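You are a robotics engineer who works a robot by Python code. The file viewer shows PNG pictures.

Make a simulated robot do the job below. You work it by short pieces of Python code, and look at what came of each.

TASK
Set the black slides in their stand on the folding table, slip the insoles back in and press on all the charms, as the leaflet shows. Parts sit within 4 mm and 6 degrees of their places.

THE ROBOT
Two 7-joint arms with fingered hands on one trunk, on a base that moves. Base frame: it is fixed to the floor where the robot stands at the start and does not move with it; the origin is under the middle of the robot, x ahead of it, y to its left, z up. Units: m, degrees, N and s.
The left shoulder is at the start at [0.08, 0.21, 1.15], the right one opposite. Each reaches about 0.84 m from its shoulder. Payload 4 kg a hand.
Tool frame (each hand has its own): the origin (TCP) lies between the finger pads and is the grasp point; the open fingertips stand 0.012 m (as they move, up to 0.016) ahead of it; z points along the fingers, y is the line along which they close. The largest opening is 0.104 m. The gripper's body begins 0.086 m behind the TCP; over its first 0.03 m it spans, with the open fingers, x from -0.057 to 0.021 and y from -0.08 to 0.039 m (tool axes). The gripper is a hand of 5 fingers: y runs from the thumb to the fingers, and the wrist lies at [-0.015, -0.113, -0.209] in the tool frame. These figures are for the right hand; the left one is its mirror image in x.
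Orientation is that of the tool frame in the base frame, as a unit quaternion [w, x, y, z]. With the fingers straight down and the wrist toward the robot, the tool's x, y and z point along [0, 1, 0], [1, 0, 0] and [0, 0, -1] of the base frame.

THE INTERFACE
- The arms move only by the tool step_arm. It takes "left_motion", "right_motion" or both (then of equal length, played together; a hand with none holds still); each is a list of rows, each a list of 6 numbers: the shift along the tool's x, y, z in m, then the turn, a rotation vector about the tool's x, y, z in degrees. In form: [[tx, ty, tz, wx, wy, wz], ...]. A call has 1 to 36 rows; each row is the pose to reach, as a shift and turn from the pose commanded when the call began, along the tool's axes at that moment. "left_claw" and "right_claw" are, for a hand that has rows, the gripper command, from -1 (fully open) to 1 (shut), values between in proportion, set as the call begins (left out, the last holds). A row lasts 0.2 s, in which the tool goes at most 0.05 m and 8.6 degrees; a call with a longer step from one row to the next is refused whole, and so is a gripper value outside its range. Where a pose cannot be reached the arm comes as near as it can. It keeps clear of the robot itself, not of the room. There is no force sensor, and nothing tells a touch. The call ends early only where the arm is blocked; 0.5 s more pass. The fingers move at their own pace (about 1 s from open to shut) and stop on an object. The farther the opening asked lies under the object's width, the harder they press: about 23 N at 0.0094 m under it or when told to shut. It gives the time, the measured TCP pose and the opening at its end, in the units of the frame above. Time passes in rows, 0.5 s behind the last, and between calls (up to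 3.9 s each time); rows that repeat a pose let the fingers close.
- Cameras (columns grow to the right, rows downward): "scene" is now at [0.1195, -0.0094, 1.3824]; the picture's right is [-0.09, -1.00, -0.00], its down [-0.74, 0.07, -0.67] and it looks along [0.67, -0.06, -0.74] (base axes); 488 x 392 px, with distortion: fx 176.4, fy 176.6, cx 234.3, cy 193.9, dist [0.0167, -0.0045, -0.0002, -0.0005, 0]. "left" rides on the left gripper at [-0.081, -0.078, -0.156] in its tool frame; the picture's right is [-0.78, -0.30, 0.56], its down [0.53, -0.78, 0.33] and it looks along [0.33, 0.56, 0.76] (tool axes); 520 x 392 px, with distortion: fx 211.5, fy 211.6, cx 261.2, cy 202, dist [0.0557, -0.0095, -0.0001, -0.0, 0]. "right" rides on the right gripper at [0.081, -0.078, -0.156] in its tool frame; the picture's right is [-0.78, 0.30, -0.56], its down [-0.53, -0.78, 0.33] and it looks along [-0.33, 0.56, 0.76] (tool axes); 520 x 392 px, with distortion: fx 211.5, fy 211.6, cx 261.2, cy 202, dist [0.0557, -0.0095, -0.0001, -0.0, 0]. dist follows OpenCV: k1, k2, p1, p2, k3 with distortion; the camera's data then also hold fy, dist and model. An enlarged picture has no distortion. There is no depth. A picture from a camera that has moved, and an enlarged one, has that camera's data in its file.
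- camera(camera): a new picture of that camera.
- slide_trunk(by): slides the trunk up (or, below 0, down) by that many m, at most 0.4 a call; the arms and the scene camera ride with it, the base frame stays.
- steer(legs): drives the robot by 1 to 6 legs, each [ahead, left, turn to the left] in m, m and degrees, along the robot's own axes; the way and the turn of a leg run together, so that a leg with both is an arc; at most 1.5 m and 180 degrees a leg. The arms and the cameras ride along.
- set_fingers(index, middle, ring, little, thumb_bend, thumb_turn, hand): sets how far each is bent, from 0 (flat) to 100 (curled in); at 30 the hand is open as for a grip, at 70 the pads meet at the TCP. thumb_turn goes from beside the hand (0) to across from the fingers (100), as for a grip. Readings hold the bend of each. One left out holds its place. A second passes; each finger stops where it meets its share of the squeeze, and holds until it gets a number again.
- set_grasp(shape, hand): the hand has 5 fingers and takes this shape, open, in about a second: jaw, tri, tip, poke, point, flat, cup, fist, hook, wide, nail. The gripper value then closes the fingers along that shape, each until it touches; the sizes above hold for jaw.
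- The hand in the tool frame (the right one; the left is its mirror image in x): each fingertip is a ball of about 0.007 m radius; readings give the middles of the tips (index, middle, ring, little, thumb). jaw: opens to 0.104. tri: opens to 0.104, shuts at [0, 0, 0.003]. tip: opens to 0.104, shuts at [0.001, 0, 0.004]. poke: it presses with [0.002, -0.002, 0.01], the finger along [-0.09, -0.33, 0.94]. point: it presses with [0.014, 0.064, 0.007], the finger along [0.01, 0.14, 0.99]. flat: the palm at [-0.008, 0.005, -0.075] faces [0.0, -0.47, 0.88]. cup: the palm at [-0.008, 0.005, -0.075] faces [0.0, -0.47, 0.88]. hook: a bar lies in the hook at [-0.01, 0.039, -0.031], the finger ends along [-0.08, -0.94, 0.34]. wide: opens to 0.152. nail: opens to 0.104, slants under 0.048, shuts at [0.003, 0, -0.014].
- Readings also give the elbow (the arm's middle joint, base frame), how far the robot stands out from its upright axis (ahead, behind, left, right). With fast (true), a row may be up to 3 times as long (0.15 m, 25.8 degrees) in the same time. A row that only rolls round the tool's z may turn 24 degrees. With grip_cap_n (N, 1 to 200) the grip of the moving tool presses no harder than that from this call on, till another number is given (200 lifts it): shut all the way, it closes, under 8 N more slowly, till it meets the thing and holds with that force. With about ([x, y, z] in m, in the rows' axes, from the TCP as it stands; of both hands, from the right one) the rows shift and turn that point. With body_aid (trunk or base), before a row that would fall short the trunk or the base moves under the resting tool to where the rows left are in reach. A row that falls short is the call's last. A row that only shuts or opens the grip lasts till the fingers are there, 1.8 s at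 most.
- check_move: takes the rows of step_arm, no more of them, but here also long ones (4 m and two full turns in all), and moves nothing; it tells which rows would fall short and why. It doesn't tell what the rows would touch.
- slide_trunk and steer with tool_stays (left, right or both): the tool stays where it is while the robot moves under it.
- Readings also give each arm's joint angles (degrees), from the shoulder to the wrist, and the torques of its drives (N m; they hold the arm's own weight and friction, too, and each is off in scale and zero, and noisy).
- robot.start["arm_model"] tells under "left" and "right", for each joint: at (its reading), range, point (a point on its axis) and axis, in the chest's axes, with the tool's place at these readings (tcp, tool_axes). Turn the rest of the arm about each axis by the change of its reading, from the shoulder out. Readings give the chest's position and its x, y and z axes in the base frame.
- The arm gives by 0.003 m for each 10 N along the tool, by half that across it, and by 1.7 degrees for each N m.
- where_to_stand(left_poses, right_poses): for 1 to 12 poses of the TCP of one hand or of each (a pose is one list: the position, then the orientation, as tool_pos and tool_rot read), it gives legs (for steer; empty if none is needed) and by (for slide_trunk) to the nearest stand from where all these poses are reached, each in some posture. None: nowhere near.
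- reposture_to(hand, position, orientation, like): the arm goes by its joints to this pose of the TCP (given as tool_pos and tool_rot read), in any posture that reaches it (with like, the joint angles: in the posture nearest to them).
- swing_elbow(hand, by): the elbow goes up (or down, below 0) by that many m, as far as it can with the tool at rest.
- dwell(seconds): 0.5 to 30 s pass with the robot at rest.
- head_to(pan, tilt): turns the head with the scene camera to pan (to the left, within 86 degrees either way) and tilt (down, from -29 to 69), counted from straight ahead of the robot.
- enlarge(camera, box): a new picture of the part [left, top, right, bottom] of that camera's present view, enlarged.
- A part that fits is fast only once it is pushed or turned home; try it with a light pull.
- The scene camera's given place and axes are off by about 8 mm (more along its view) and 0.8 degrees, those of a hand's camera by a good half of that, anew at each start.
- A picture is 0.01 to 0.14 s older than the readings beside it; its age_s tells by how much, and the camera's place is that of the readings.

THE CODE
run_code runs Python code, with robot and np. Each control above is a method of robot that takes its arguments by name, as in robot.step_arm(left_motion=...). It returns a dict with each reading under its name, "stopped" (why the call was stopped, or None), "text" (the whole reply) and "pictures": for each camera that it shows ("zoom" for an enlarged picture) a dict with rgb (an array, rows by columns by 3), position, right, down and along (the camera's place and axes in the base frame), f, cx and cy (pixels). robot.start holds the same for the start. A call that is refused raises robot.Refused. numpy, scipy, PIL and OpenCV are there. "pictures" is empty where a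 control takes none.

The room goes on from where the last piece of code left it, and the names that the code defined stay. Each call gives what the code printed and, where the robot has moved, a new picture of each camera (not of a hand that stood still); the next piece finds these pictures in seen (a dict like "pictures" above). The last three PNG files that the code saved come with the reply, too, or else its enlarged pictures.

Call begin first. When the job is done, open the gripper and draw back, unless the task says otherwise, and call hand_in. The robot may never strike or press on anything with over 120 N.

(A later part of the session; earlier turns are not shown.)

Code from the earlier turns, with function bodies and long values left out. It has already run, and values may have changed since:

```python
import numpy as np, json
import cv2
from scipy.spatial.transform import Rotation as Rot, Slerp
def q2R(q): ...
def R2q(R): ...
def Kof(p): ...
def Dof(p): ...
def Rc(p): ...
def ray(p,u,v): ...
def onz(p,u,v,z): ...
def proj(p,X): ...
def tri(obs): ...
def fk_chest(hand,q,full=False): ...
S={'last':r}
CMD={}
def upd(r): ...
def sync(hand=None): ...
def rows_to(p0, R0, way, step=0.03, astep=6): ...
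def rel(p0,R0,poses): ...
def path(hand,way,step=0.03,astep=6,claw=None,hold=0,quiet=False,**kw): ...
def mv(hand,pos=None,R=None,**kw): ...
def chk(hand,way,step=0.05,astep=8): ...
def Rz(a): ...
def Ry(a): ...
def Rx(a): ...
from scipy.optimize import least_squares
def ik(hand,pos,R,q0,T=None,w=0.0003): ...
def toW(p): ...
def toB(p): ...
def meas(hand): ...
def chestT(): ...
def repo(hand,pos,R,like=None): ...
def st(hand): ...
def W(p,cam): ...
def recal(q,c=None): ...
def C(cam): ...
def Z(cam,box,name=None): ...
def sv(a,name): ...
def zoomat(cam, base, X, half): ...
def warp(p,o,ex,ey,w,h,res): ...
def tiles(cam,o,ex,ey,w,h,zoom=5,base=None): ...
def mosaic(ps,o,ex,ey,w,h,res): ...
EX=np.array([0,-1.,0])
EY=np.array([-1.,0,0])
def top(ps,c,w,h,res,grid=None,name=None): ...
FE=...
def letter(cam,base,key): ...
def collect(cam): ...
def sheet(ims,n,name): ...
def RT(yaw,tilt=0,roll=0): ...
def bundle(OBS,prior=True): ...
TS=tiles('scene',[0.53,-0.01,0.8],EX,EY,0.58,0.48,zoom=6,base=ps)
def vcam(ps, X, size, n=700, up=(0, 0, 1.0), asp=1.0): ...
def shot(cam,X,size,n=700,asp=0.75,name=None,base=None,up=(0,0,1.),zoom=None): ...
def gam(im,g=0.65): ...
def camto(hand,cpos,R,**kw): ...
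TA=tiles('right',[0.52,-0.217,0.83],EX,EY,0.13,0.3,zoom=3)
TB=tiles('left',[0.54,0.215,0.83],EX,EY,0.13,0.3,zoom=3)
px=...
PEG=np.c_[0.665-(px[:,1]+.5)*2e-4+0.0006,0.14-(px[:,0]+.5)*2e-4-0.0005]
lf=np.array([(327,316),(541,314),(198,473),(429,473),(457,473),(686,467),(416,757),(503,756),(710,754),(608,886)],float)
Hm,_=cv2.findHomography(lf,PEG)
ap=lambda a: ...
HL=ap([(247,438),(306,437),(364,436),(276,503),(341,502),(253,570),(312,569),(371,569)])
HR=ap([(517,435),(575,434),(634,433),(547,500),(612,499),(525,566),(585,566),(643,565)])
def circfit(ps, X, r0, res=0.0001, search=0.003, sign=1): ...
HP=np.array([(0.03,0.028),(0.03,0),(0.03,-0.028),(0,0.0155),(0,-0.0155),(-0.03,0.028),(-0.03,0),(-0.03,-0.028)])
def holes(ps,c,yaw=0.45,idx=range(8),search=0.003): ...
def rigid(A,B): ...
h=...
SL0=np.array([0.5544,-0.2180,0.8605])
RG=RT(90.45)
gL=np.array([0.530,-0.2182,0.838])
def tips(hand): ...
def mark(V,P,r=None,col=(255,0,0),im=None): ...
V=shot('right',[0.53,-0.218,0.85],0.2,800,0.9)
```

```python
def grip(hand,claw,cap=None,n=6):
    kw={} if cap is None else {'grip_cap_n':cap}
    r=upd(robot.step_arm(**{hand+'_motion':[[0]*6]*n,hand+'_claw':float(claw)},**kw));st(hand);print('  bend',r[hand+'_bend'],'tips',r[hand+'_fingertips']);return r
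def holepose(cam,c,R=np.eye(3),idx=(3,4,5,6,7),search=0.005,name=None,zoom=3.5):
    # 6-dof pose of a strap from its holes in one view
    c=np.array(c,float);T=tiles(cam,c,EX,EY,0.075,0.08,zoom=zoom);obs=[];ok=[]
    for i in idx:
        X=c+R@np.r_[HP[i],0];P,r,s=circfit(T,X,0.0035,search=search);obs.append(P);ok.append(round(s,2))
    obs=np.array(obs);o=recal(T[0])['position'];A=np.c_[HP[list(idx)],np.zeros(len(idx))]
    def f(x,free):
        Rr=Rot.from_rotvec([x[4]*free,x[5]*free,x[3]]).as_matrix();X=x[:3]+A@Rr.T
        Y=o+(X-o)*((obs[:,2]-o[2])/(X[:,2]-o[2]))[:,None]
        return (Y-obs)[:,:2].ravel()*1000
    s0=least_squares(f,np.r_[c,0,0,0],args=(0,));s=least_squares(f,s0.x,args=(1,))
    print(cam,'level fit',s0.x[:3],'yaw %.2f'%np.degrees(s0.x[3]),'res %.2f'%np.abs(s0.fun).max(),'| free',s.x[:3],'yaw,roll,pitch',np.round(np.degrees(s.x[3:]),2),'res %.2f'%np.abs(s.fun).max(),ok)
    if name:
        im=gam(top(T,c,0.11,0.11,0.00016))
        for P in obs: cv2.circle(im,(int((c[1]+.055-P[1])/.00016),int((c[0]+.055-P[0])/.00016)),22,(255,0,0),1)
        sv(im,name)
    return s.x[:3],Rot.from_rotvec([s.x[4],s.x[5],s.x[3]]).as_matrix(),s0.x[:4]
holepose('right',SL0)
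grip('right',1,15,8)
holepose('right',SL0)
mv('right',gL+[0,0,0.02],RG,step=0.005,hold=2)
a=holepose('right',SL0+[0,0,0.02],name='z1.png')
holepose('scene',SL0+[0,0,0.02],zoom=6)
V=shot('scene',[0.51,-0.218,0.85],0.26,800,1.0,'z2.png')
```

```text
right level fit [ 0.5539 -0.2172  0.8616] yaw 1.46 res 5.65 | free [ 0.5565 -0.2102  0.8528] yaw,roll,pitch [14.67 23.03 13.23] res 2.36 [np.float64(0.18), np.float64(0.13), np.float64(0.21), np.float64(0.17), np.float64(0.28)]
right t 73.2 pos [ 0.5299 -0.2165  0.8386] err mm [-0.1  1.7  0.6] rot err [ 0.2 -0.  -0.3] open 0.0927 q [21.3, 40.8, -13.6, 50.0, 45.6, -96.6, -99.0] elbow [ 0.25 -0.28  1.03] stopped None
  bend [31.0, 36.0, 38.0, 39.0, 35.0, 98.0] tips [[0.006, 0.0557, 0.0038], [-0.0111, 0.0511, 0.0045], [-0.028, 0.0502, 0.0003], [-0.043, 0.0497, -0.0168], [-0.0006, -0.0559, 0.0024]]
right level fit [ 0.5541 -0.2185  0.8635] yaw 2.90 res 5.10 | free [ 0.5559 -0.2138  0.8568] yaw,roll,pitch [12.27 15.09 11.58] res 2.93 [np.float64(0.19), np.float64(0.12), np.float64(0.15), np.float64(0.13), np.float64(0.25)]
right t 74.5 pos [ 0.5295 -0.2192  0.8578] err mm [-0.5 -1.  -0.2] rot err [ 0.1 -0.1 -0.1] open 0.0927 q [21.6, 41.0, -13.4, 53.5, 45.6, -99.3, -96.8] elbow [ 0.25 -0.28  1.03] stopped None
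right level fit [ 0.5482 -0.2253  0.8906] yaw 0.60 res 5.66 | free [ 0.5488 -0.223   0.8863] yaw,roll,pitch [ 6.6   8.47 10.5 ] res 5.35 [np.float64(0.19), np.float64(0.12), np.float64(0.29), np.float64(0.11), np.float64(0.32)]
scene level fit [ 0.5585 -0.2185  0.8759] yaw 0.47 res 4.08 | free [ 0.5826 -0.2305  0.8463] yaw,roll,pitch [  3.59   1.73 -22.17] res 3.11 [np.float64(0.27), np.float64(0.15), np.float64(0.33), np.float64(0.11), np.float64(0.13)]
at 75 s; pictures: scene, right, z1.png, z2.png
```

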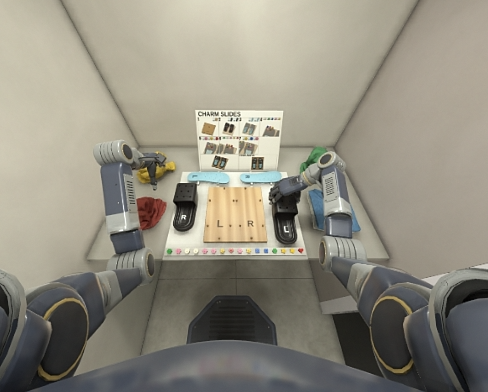

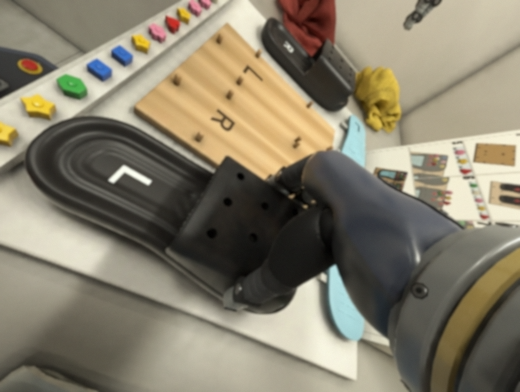

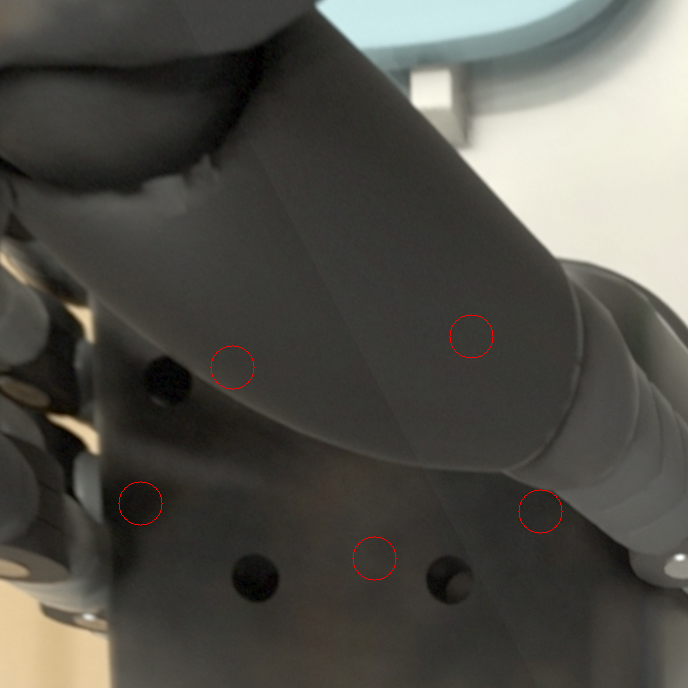

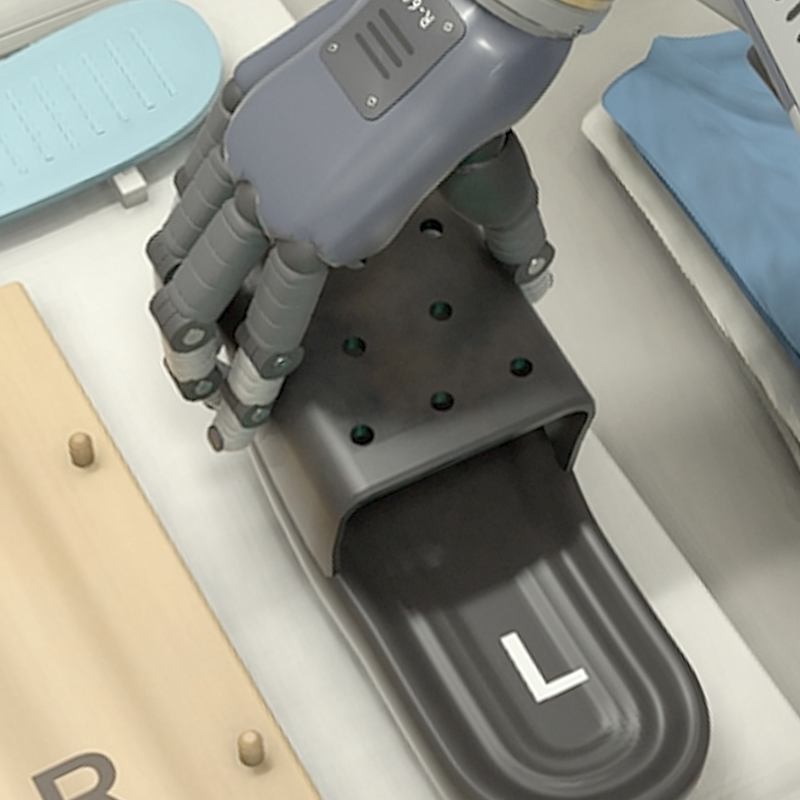

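```python
a=holepose('right',SL0+[-0.037,0,0.02],idx=(0,3,4,5,6,7),name='z1.png',search=0.006)
b=holepose('scene',SL0+[-0.037,0,0.02],zoom=6,idx=(2,3,4,5,6,7),search=0.006)
FE['sL']=([0.412,-0.217,0.831],1,0.022)
for cam in ('right','scene'):
    o=letter(cam,C(cam),'sL');print(o and (o['P'],o['area']))
    if o: S['o'+cam]=o
print(tri([(recal(S['o'+c]['p']),*S['o'+c]['uv']) for c in ('right','scene')]))
TS2=tiles('scene',[0.53,-0.01,0.8],EX,EY,0.58,0.48,zoom=6)
top(TS2,[0.53,-0.01,0.806],0.60,0.48,0.0005,0.05,'z2.png')
```

```text
right level fit [ 0.5156 -0.2216  0.8836] yaw 0.42 res 1.51 | free [ 0.5165 -0.2197  0.881 ] yaw,roll,pitch [-0.67 -0.19 -4.09] res 0.03 [np.float64(0.74), np.float64(0.97), np.float64(0.83), np.float64(1.27), np.float64(1.2), np.float64(1.08)]
scene level fit [ 0.5039 -0.2135  0.8982] yaw -0.87 res 1.14 | free [ 0.5152 -0.2198  0.8813] yaw,roll,pitch [-0.66 -0.23 -4.02] res 0.14 [np.float64(0.63), np.float64(0.74), np.float64(0.89), np.float64(1.29), np.float64(0.97), np.float64(1.03)]
(array([ 0.417 , -0.2191,  0.831 ]), np.float64(173.56))
(array([ 0.4106, -0.2133,  0.831 ]), np.float64(189.40000000000003))
(array([ 0.415 , -0.2157,  0.8224]), [0.6, 0.6])
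at 75 s; pictures: z1.png, z2.png
```

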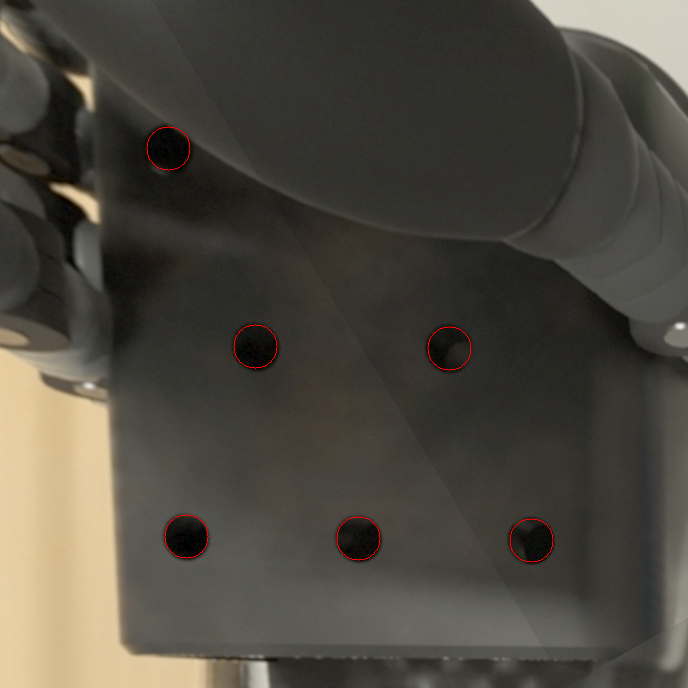

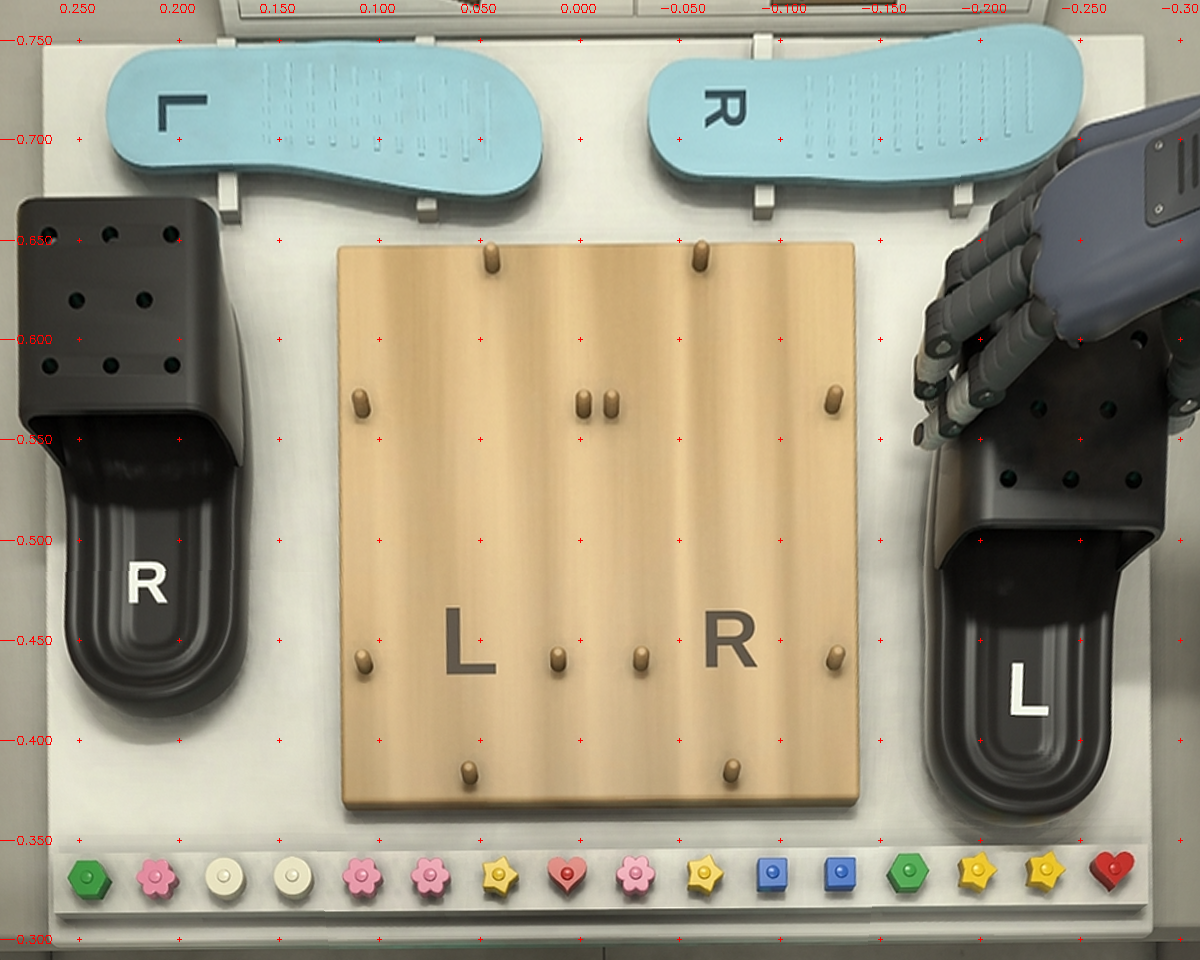

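```python
def objmove(hand,cur,tgt):
    # hand pose that brings the held thing from pose cur to pose tgt (from the commanded pose)
    p,R=CMD[hand];D=tgt[1]@cur[1].T
    return tgt[0]+D@(p-cur[0]),D@R
R45=Rz(0.48)
p,R=objmove('right',a[:2],(np.array([0.55,-0.217,0.885]),R45))
mv('right',p,R,step=0.01,hold=2)
a=holepose('right',[0.55,-0.217,0.885],idx=(0,3,4,5,6,7))
p,R=objmove('right',a[:2],(np.array([0.55,-0.217,0.861]),R45))
mv('right',p,R,step=0.005,hold=2)
a=holepose('right',[0.55,-0.217,0.861],idx=(0,3,4,5,6,7))
```

```text
right t 76.0 pos [ 0.5624 -0.2151  0.8608] err mm [ 0.7  0.  -0.3] rot err [-0.  -0.2  0.1] open 0.0925 q [17.6, 52.4, -13.4, 34.4, 46.5, -96.7, -99.5] elbow [ 0.29 -0.28  1.07] stopped None
right level fit [ 0.5514 -0.2182  0.885 ] yaw 0.73 res 0.36 | free [ 0.5515 -0.2179  0.8847] yaw,roll,pitch [ 0.45 -0.28 -1.  ] res 0.07 [np.float64(0.72), np.float64(0.97), np.float64(0.9), np.float64(1.37), np.float64(1.39), np.float64(1.33)]
right t 77.7 pos [ 0.56   -0.2148  0.8389] err mm [ 0.1 -0.6  1.6] rot err [-0.  -0.3 -0.2] open 0.0933 q [16.9, 53.2, -13.2, 28.4, 46.5, -93.7, -102.2] elbow [ 0.3  -0.28  1.07] stopped None
right level fit [ 0.5481 -0.2168  0.861 ] yaw -0.48 res 0.27 | free [ 0.5479 -0.2174  0.8619] yaw,roll,pitch [-0.3  -0.51  0.62] res 0.18 [np.float64(0.7), np.float64(1.0), np.float64(0.97), np.float64(1.38), np.float64(1.46), np.float64(1.45)]
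at 78 s; pictures: scene, right, 357_zoom.png, 360_zoom.png, 361_zoom.png
```

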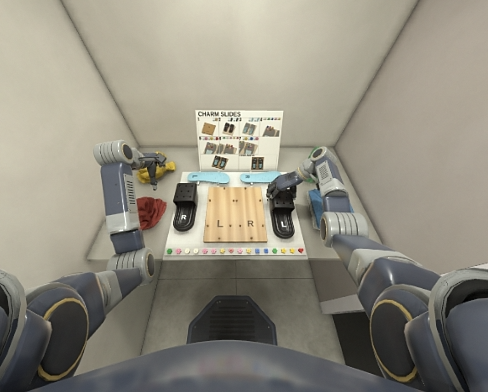

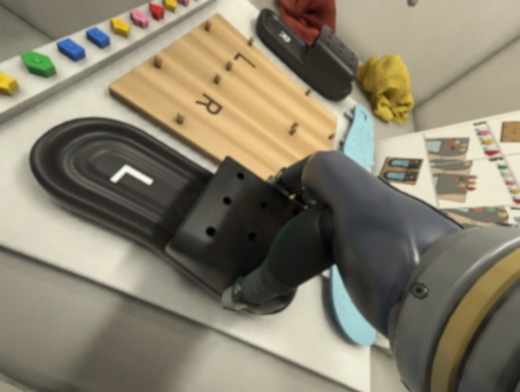

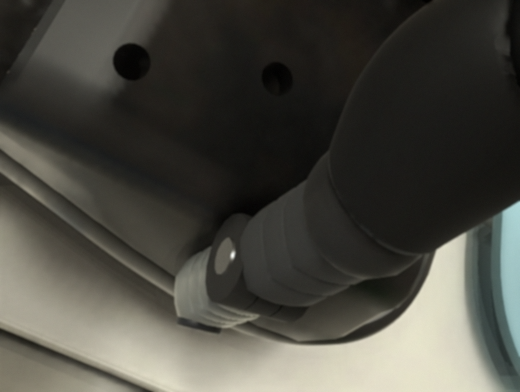

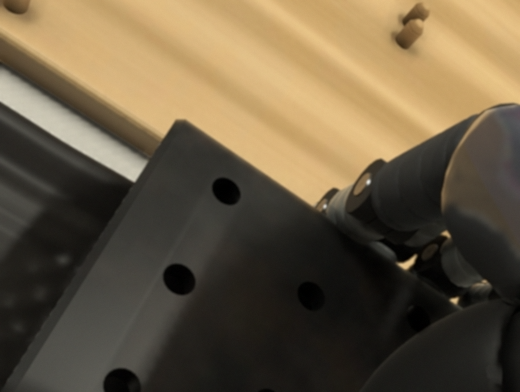

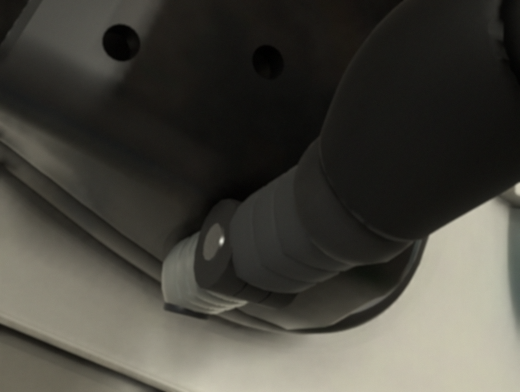

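```python
grip('right',-1)
a=holepose('right',[0.548,-0.217,0.861],idx=(0,3,4,5,6,7))
c=a[0];yaw=np.degrees(np.arctan2(a[1][1,0],a[1][0,0]))
g=np.r_[c[:2],0.841]+Rz(yaw)@[-0.028,-0.001,0];RG=RT(90+yaw)
mv('right',g,RG,step=0.01,hold=2)
a=holepose('right',c,idx=(3,4,5,6,7))
grip('right',1,20,8)
mv('right',g+[0,0,0.02],RG,step=0.005,hold=2)
a=holepose('right',c+[0,0,0.02],idx=(3,4,5,6,7),name='z1.png')
```

```text
right t 80.3 pos [ 0.5594 -0.2151  0.8368] err mm [-0.4 -1.  -0.5] rot err [ 0.2 -0.1  0. ] open 0.102 q [16.8, 53.4, -13.2, 27.7, 46.5, -93.6, -102.5] elbow [ 0.3  -0.28  1.07] stopped None
  bend [29.0, 30.0, 30.0, 30.0, 32.0, 97.0] tips [[0.0062, 0.0598, 0.0022], [-0.0121, 0.0579, 0.0047], [-0.0281, 0.0589, 0.0005], [-0.0437, 0.057, -0.0195], [-0.0003, -0.0597, 0.0023]]
right level fit [ 0.5483 -0.2146  0.8618] yaw 0.01 res 0.24 | free [ 0.5482 -0.2147  0.862 ] yaw,roll,pitch [0.17 0.1  0.54] res 0.13 [np.float64(0.68), np.float64(0.99), np.float64(0.97), np.float64(1.4), np.float64(1.49), np.float64(1.51)]
right t 82.0 pos [ 0.5202 -0.2158  0.8404] err mm [-0.   0.1 -0.6] rot err [-0.  -0.1  0.2] open 0.1009 q [21.7, 38.5, -13.4, 54.0, 44.8, -97.9, -98.1] elbow [ 0.24 -0.27  1.02] stopped None
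right level fit [ 0.5542 -0.2045  0.8526] yaw 2.73 res 4.15 | free [ 0.5572 -0.1995  0.8455] yaw,roll,pitch [ 9.66 11.23  7.57] res 2.70 [np.float64(0.15), np.float64(0.13), np.float64(0.37), np.float64(0.17), np.float64(0.28)]
right t 83.9 pos [ 0.5202 -0.2153  0.8408] err mm [-0.1  0.5 -0.2] rot err [ 0.1 -0.1  0.2] open 0.0913 q [21.6, 38.5, -13.4, 54.0, 44.9, -98.0, -98.1] elbow [ 0.24 -0.27  1.02] stopped None
  bend [36.0, 36.0, 38.0, 40.0, 33.0, 98.0] tips [[0.0062, 0.0514, 0.0038], [-0.0109, 0.0514, 0.0037], [-0.0271, 0.0504, 0.0007], [-0.0432, 0.0483, -0.0153], [-0.0002, -0.0555, 0.0029]]
right t 85.2 pos [ 0.5209 -0.2153  0.8608] err mm [ 0.6  0.5 -0.2] rot err [-0.  -0.2  0.2] open 0.0914 q [21.8, 39.0, -13.1, 57.2, 45.2, -100.7, -95.9] elbow [ 0.24 -0.28  1.02] stopped None
right level fit [ 0.55   -0.209   0.8785] yaw -0.62 res 4.22 | free [ 0.5452 -0.2135  0.883 ] yaw,roll,pitch [ 0.77 -1.88  9.84] res 4.23 [np.float64(0.18), np.float64(0.13), np.float64(0.31), np.float64(0.13), np.float64(0.27)]
at 85 s; pictures: scene, right, z1.png
```

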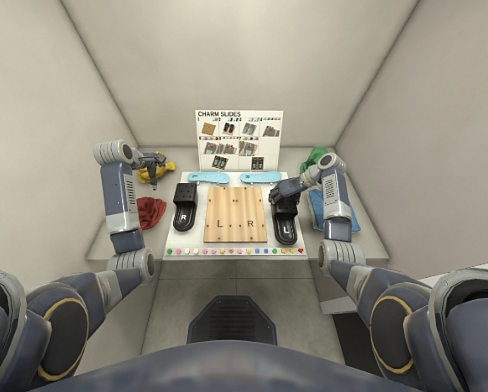

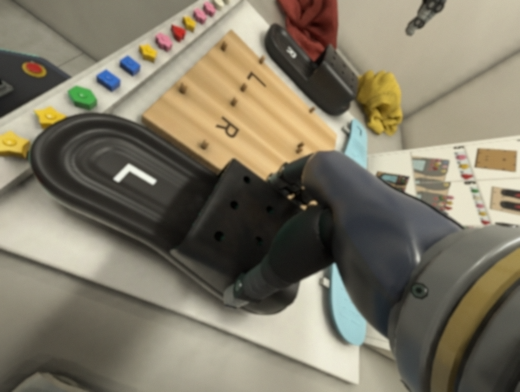

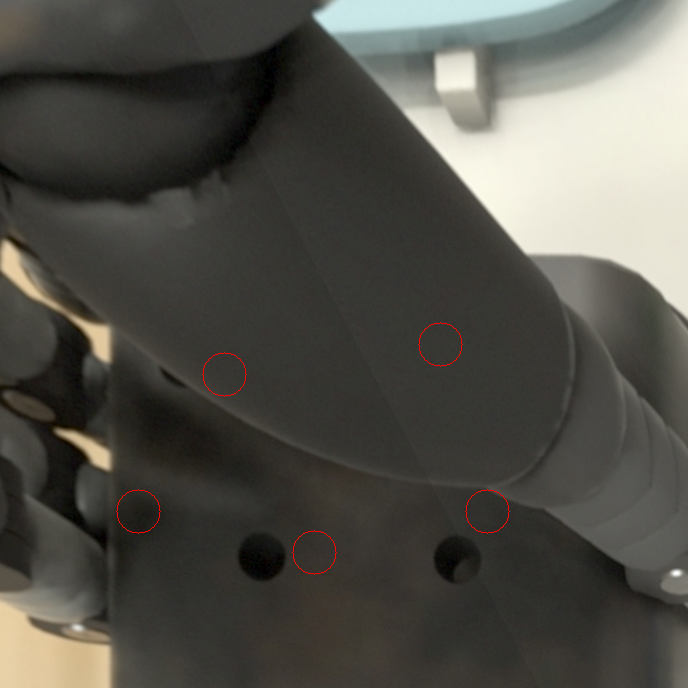

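```python
a=holepose('right',[0.514,-0.2175,0.881],idx=(3,4,5,6,7))
p,R=objmove('right',a[:2],(np.array([0.525,-0.217,0.915]),R45))
mv('right',p,R,step=0.01,hold=1)
a=holepose('right',[0.525,-0.217,0.915],idx=(3,4,5,6,7))
TLc=np.array([0.5516,0.0566,0.0])
p,R=objmove('right',a[:2],(TLc+[0,0,0.915],R45))
chk('right',[(p,R),(p-[0,0,0.045],R)])
mv('right',p,R,step=0.02,hold=2)
a=holepose('right',TLc+[0,0,0.915],idx=(3,4,5,6,7),name='z1.png')
```

```text
right level fit [ 0.5131 -0.2182  0.8834] yaw -0.60 res 0.22 | free [ 0.5131 -0.2182  0.8835] yaw,roll,pitch [-0.88 -0.13 -1.2 ] res 0.04 [np.float64(0.99), np.float64(0.86), np.float64(1.22), np.float64(1.12), np.float64(1.13)]
right t 86.5 pos [ 0.5308 -0.2138  0.8911] err mm [-0.8  0.7 -1.2] rot err [-0.2 -0.1 -0.3] open 0.0913 q [20.7, 43.5, -12.7, 55.8, 46.1, -104.3, -93.3] elbow [ 0.26 -0.28  1.04] stopped None
right level fit [ 0.5243 -0.2177  0.9142] yaw 0.15 res 0.06 | free [ 0.5243 -0.2178  0.9143] yaw,roll,pitch [ 0.07 -0.17 -0.18] res 0.03 [np.float64(0.99), np.float64(0.86), np.float64(1.28), np.float64(1.2), np.float64(1.11)]
every row is in reach
right fingertips at the last pose, as now bent (base frame): [[0.759, 0.098, 0.845], [0.776, 0.101, 0.844], [0.793, 0.103, 0.847], [0.809, 0.103, 0.863], [0.784, -0.006, 0.845]]
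right t 90.0 pos [0.5589 0.0614 0.8923] err mm [ 0.1  1.3 -0.7] rot err [ 0.  -0.4 -0.4] open 0.0928 q [-11.8, 52.0, -14.5, 41.8, 47.0, -81.1, -71.8] elbow [ 0.3  -0.17  1.07] stopped None
right level fit [0.5515 0.0579 0.9148] yaw 0.58 res 0.28 | free [0.5516 0.058  0.915 ] yaw,roll,pitch [ 0.25 -0.06 -1.5 ] res 0.04 [np.float64(1.13), np.float64(1.02), np.float64(1.26), np.float64(1.34), np.float64(1.32)]
at 90 s; pictures: scene, right, z1.png
```

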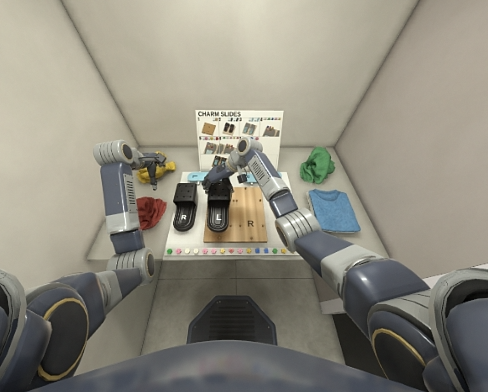

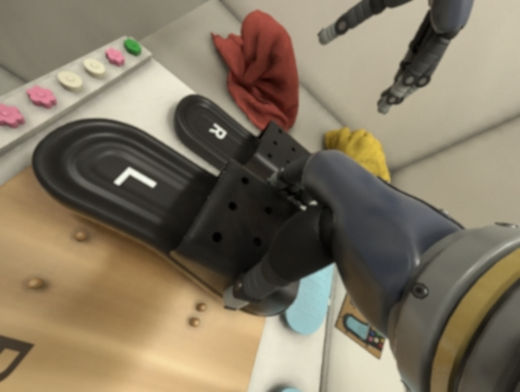

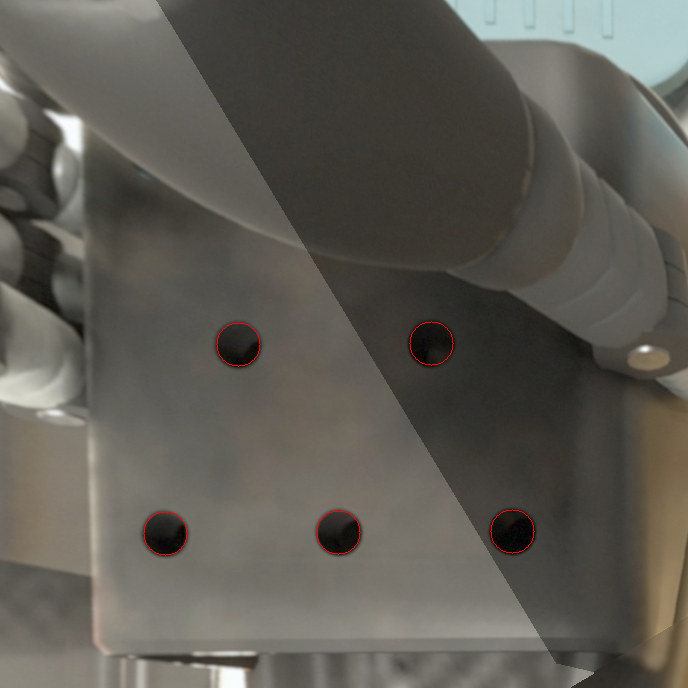

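```python
p,R=objmove('right',a[:2],(TLc+[0,0,0.891],R45));mv('right',p,R,step=0.008,hold=2)
a=holepose('right',TLc+[0,0,0.891],idx=(3,4,5,6,7))
p,R=objmove('right',a[:2],(TLc+[0,0,0.887],R45));mv('right',p,R,step=0.008,hold=2)
a=holepose('right',TLc+[0,0,0.887],idx=(3,4,5,6,7))
V=shot('right',[0.48,0.04,0.815],0.26,1100,0.6,'z1.png')
V=shot('left',[0.5,0.09,0.815],0.3,1100,0.6,'z2.png')
V=shot('scene',[0.48,0.055,0.815],0.2,800,1.3,'z3.png')
```

```text
right t 91.2 pos [0.5577 0.0603 0.8691] err mm [-0.6  1.6  0.3] rot err [-0.1 -0.3 -0.1] open 0.0928 q [-12.4, 52.9, -14.0, 35.3, 47.9, -78.8, -75.3] elbow [ 0.3  -0.16  1.07] stopped None
right level fit [0.553  0.0572 0.8896] yaw 0.43 res 0.20 | free [0.553  0.0572 0.8894] yaw,roll,pitch [0.67 0.15 1.01] res 0.17 [np.float64(0.5), np.float64(0.6), np.float64(0.66), np.float64(0.82), np.float64(0.86)]
right t 91.9 pos [0.5571 0.0594 0.8673] err mm [-0.1  1.4  0.8] rot err [-0.1 -0.  -0.1] open 0.0928 q [-12.2, 51.6, -14.2, 37.2, 47.4, -78.4, -75.1] elbow [ 0.3  -0.17  1.07] stopped None
right level fit [0.5493 0.0556 0.8881] yaw 0.66 res 0.37 | free [0.5498 0.0566 0.8868] yaw,roll,pitch [ 0.72  1.54 -1.25] res 0.11 [np.float64(0.38), np.float64(0.58), np.float64(0.6), np.float64(0.78), np.float64(0.83)]
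at 92 s; pictures: scene, right, z1.png, z2.png, z3.png
```

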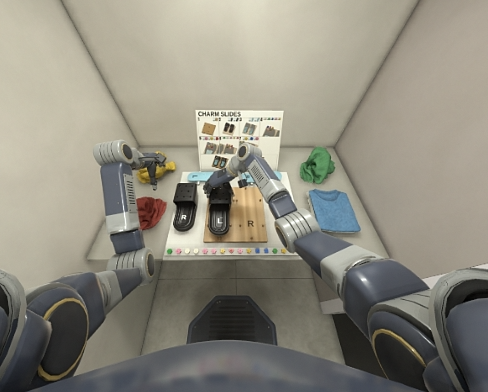

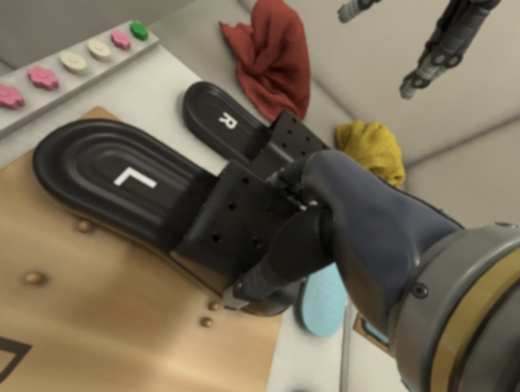

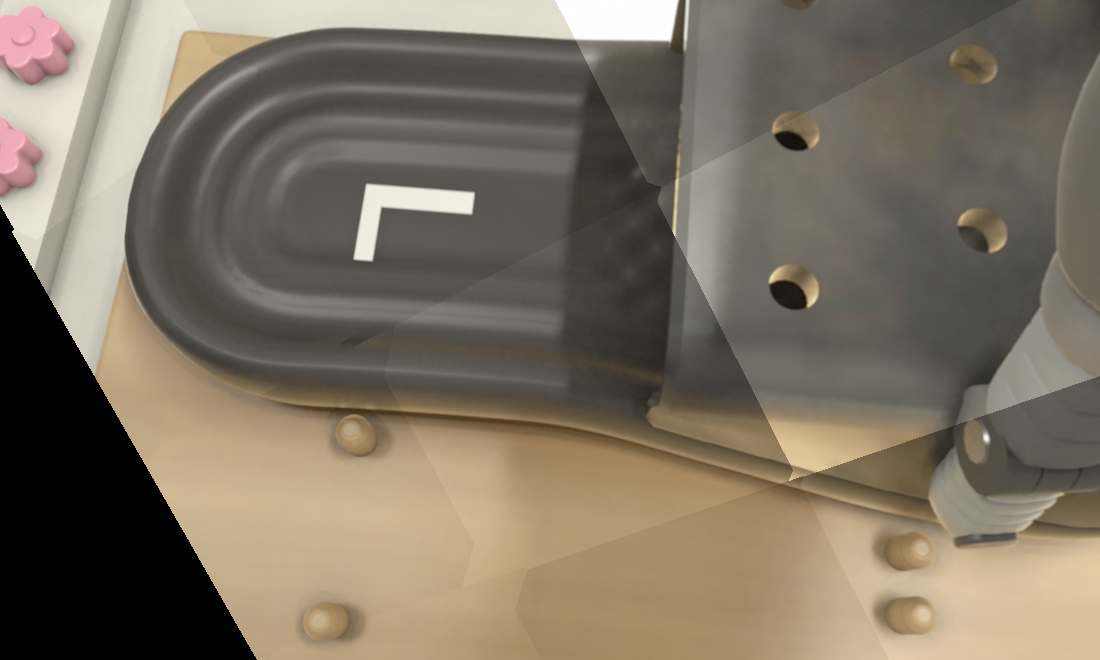

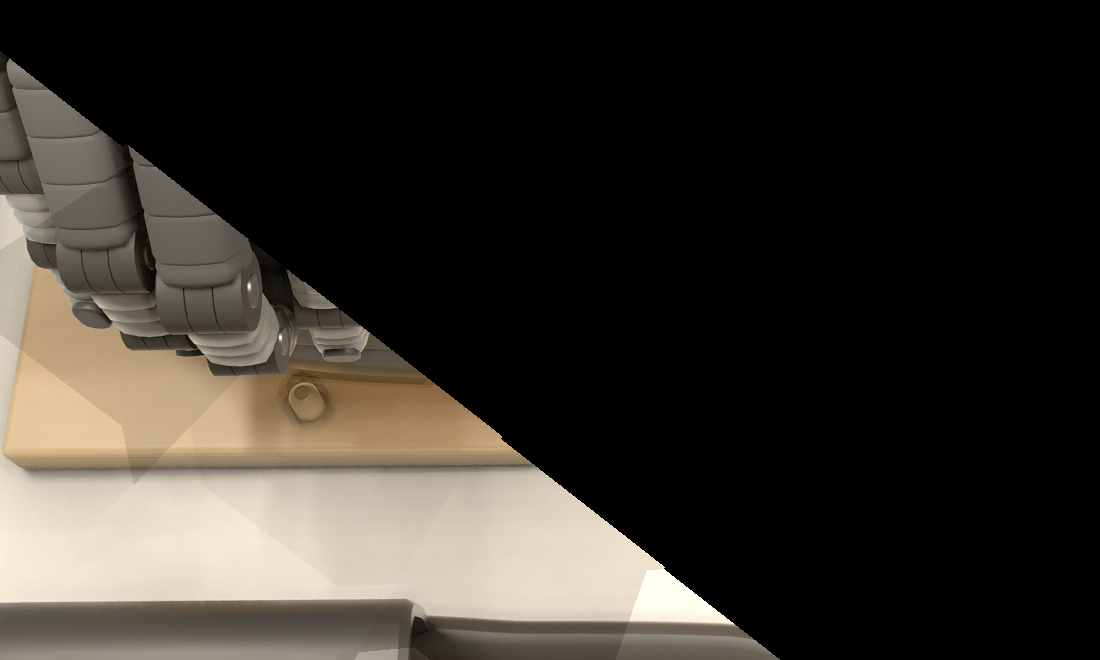

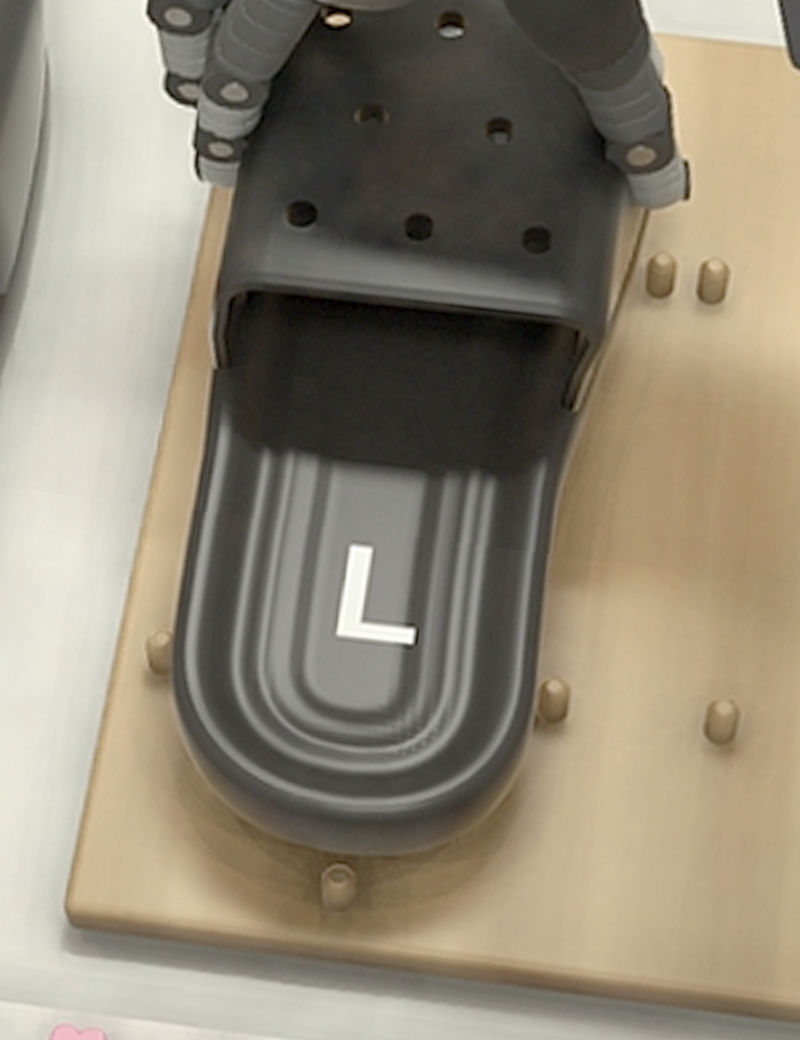

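```python
def circfit(ps,X,r0,res=0.0001,search=0.003,sign=0,dr=2):
    w=2*(r0+search)+0.004
    im=mosaic(ps,np.array(X,float),EX,EY,w,w,res);g=np.log(cv2.GaussianBlur(im.astype(np.float32),(0,0),1.5)+8)
    gx=cv2.Sobel(g,cv2.CV_32F,1,0);gy=cv2.Sobel(g,cv2.CV_32F,0,1);n=g.shape[0];best=(-1,)
    th=np.linspace(0,2*np.pi,72,endpoint=False);c_,s_=np.cos(th)[:,None],np.sin(th)[:,None]
    def sc(cx,cy,r):
        u=(cx[...,None]+r*np.cos(th)).astype(np.float32).reshape(-1,72);v=(cy[...,None]+r*np.sin(th)).astype(np.float32).reshape(-1,72)
        a,b=cv2.remap(gx,u,v,1),cv2.remap(gy,u,v,1);d=a*c_+b*s_;t=-a*s_+b*c_
        d=np.abs(d).mean(2)-np.abs(t).mean(2) if sign==0 else sign*d.mean(2)
        return (np.sign(d)*np.sqrt(np.abs(d))).mean(1)
    k=np.arange(-search/res,search/res+1);cx,cy=np.meshgrid(n/2-.5+k,n/2-.5+k)
    for r in r0/res+np.arange(-dr,dr+1):
        s=sc(cx,cy,r);i=s.argmax()
        if s[i]>best[0]: best=(s[i],cx.ravel()[i],cy.ravel()[i],r)
    s,a,b,r=best
    return np.array(X)+EX*((a+.5)*res-w/2)+EY*((b+.5)*res-w/2),r*res,float(s)
a=holepose('right',TLc+[0,0,0.887],idx=(3,4,5,6,7),name='z1.png')
mv('right',CMD['right'][0]+[0.0007,0,-0.009],step=0.003,hold=2)
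a=holepose('right',TLc+[0,0,0.878],idx=(3,4,5,6,7))
mv('right',CMD['right'][0]+[0,0,-0.005],step=0.003,hold=2)
a=holepose('right',TLc+[0,0,0.873],idx=(3,4,5,6,7))
V=shot('scene',[0.48,0.055,0.815],0.2,800,1.3,'z3.png')
```

```text
right level fit [0.5483 0.0532 0.8916] yaw 0.53 res 0.95 | free [0.5483 0.0532 0.892 ] yaw,roll,pitch [ 0.04 -0.22 -2.2 ] res 0.99 [0.41, 0.49, 0.55, 0.64, 0.65]
right t 93.7 pos [0.5583 0.0587 0.8567] err mm [ 0.4  0.7 -0.8] rot err [-0.1 -0.  -0.1] open 0.0931 q [-12.4, 51.8, -14.1, 35.1, 47.6, -77.1, -76.6] elbow [ 0.3  -0.16  1.07] stopped None
right level fit [0.5494 0.0525 0.8824] yaw 0.47 res 0.96 | free [0.5496 0.0528 0.8823] yaw,roll,pitch [ 0.17  0.3  -1.73] res 0.95 [0.43, 0.53, 0.53, 0.65, 0.67]
right t 94.6 pos [0.5574 0.0582 0.8555] err mm [-0.5  0.2  3. ] rot err [ 0.  -0.2  0. ] open 0.093 q [-12.4, 51.9, -14.0, 34.4, 47.7, -76.6, -77.0] elbow [ 0.3  -0.16  1.07] stopped None
right level fit [0.5505 0.0519 0.8821] yaw 0.26 res 0.88 | free [0.5506 0.052  0.8823] yaw,roll,pitch [-0.11 -0.13 -1.66] res 0.90 [0.38, 0.49, 0.54, 0.58, 0.65]
at 95 s; pictures: scene, right, z1.png, z3.png
```

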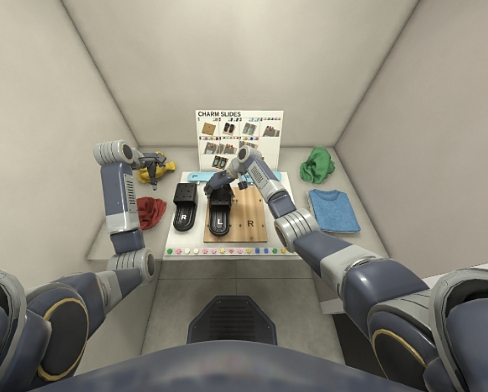

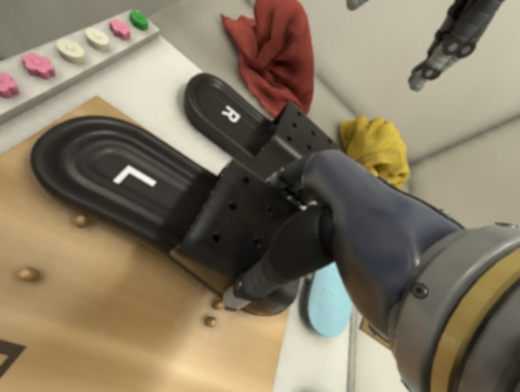

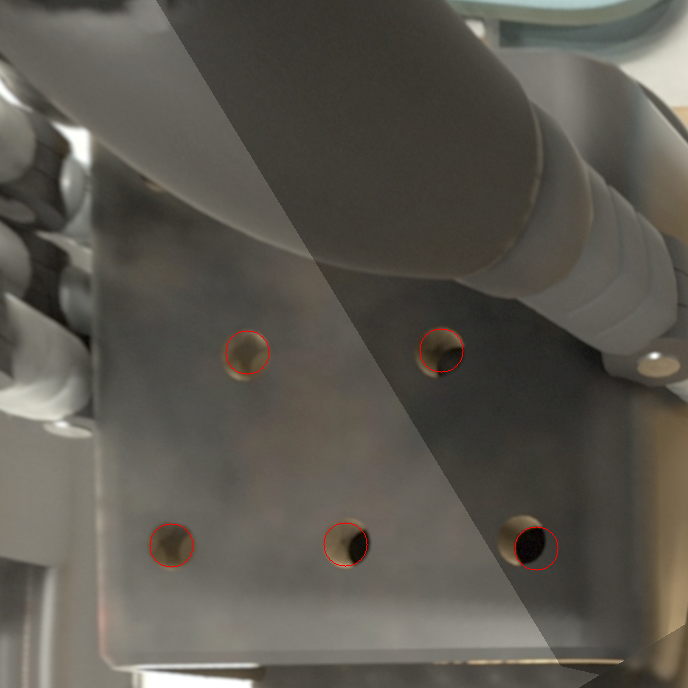

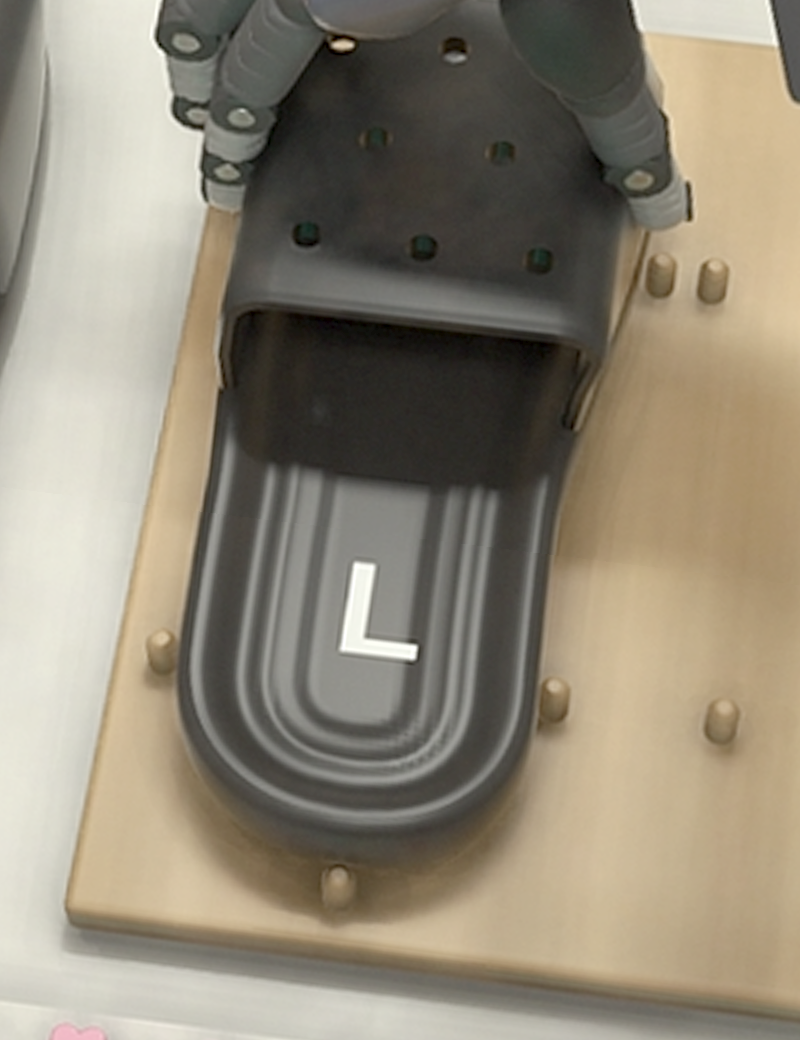

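```python
def circfit(ps,X,r0,res=0.0001,search=0.003,dr=3):
    w=2*(r0+search)+0.005
    im=mosaic(ps,np.array(X,float),EX,EY,w,w,res);g=np.log(cv2.GaussianBlur(im.astype(np.float32),(0,0),1.2)+8)
    n=g.shape[0];best=(-9,);th=np.linspace(0,2*np.pi,72,endpoint=False)
    def ring(cx,cy,r):
        u=(cx[...,None]+r*np.cos(th)).astype(np.float32).reshape(-1,72);v=(cy[...,None]+r*np.sin(th)).astype(np.float32).reshape(-1,72)
        return cv2.remap(g,u,v,1)
    k=np.arange(-search/res,search/res+1);cx,cy=np.meshgrid(n/2-.5+k,n/2-.5+k)
    for r in r0/res+np.arange(-dr,dr+1):
        a,b,c=ring(cx,cy,r-2.5),ring(cx,cy,r+2.5),ring(cx,cy,r+9)
        s=(np.sqrt(np.abs(a-b).mean(2))-1.0*np.sqrt(np.abs(b-c).mean(2))).mean(1)-2*np.abs(b-np.median(b,1,keepdims=True)).mean((1,2))
        i=s.argmax()
        if s[i]>best[0]: best=(s[i],cx.ravel()[i],cy.ravel()[i],r)
    s,a,b,r=best
    return np.array(X)+EX*((a+.5)*res-w/2)+EY*((b+.5)*res-w/2),r*res,float(s)
a=holepose('right',TLc+[0,0,0.877],idx=(3,4,5,6,7),name='z1.png')
def lettertri(key,X,cams):
    FE[key]=(list(X),)+FE[key][1:];os_=[letter(c,C(c),key) for c in cams]
    if any(o is None for o in os_): print('missing',[o is None for o in os_]);return
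    P=tri([(recal(o['p']),*o['uv']) for o in os_]);print(key,P,[o['P'] for o in os_]);return P[0]
lettertri('sL',[0.446,0.057,0.826],('right','scene'))
# tray height from its near left corner and board's near lower edge
V=shot('right',[0.36,0.04,0.80],0.1,900,0.8,'z2.png')
```

```text
right level fit [0.5516 0.0547 0.8808] yaw 3.10 res 4.65 | free [0.5495 0.051  0.8883] yaw,roll,pitch [ 0.31 -6.77 -6.87] res 3.44 [-0.06, -0.09, 0.04, 0.15, 0.04]
sL (array([0.4462, 0.0581, 0.8244]), [0.3, 0.3]) [array([0.4467, 0.0576, 0.826 ]), array([0.4453, 0.0577, 0.826 ])]
at 95 s; pictures: z1.png, z2.png
```

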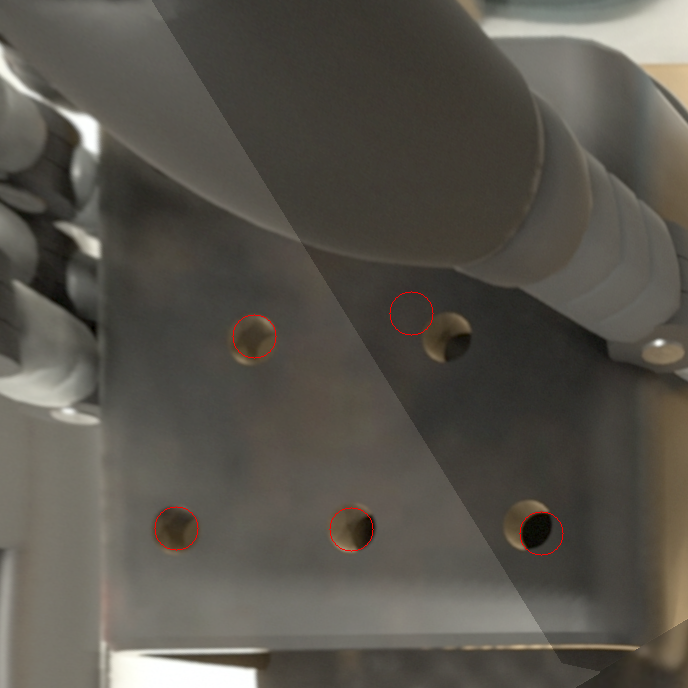

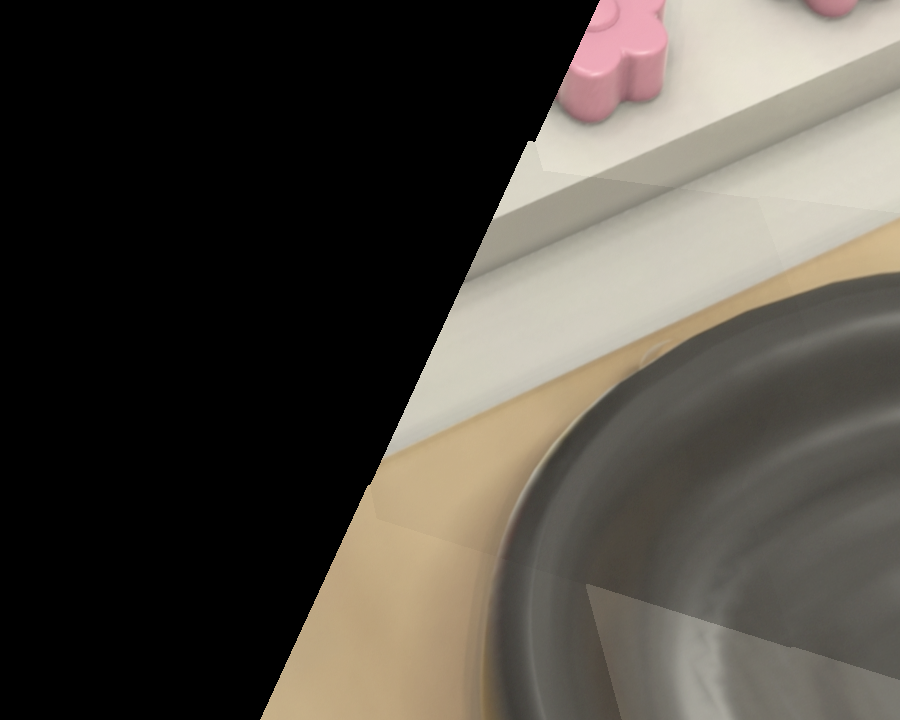

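```python
mv('right',CMD['right'][0]+[0,0,0.0015],step=0.003)
grip('right',-1)
r=upd(robot.set_fingers(index=22,middle=22,ring=22,little=22,thumb_bend=22,hand='right'));print(r['right_fingertips'],r['right_opening'])
mv('right',CMD['right'][0]+[0,0,0.07],step=0.01)
mv('right',[0.5,-0.05,0.96],RT(30),hold=2)
lettertri('sL',[0.446,0.057,0.826],('right','scene'))
T=tiles('right',[0.51,0.056,0.82],EX,EY,0.14,0.3,zoom=3.5)
h=holes(T,[0.5516,0.0566,0.875]);print(h,rigid(HP,h[:,:2]))
V=shot('right',[0.5,0.03,0.82],0.3,1200,0.8,'z1.png')
V=shot('scene',[0.5,0.055,0.815],0.2,800,1.4,'z2.png')
```

```text
right t 95.1 pos [0.5573 0.0583 0.8557] err mm [-0.6  0.2  1.7] rot err [-0.1 -0.   0. ] open 0.0931 q [-12.4, 51.8, -14.0, 34.7, 47.7, -76.8, -76.9] elbow [ 0.3  -0.16  1.07] stopped None
right t 97.4 pos [0.5574 0.0601 0.8546] err mm [-0.5  2.   0.6] rot err [-0.1 -0.   0. ] open 0.0961 q [-12.5, 52.0, -13.9, 34.1, 47.8, -76.6, -77.1] elbow [ 0.3  -0.16  1.07] stopped None
  bend [33.0, 33.0, 33.0, 37.0, 35.0, 97.0] tips [[0.0053, 0.0548, 0.0038], [-0.0111, 0.0549, 0.0044], [-0.0278, 0.0549, 0.0011], [-0.0437, 0.0517, -0.017], [0.0, -0.0598, 0.0007]]
[[0.0071, 0.0683, -0.0005], [-0.0118, 0.0723, 0.0024], [-0.0279, 0.0711, -0.0037], [-0.0448, 0.0624, -0.0219], [-0.0025, -0.0658, -0.0007]] 0.1192
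right t 100.3 pos [0.5574 0.0584 0.9235] err mm [-0.6  0.3 -0.5] rot err [-0.1 -0.   0. ] open 0.1209 q [-10.3, 53.9, -16.5, 44.9, 48.7, -85.3, -68.5] elbow [ 0.31 -0.17  1.08] stopped None
right t 103.0 pos [ 0.5001 -0.0498  0.9612] err mm [0.1 0.2 1.2] rot err [ 0.2 -0.1 -0.1] open 0.1209 q [-3.7, 23.7, -13.9, 101.0, 12.6, -87.0, -8.0] elbow [ 0.18 -0.2   0.98] stopped None
sL (array([0.445 , 0.0563, 0.8264]), [0.7, 0.7]) [array([0.4447, 0.0558, 0.826 ]), array([0.4457, 0.0569, 0.826 ])]
[[ 0.5804  0.0821  0.875   0.0038 -0.003 ]
 [ 0.5805  0.054   0.875   0.0038  0.1673]
 [ 0.5806  0.026   0.875   0.0038  0.0925]
 [ 0.5504  0.0694  0.875   0.0038  0.1891]
 [ 0.5505  0.0383  0.875   0.0038  0.1848]
 [ 0.5202  0.0818  0.875   0.0038  0.2164]
 [ 0.5204  0.0537  0.875   0.0038  0.2743]
 [ 0.5205  0.0256  0.875   0.0038  0.2394]] (array([0.5504, 0.0539]), np.float64(0.3478000887386693), np.float64(1.0024220519950773))
at 103 s; pictures: scene, right, z1.png, z2.png
```

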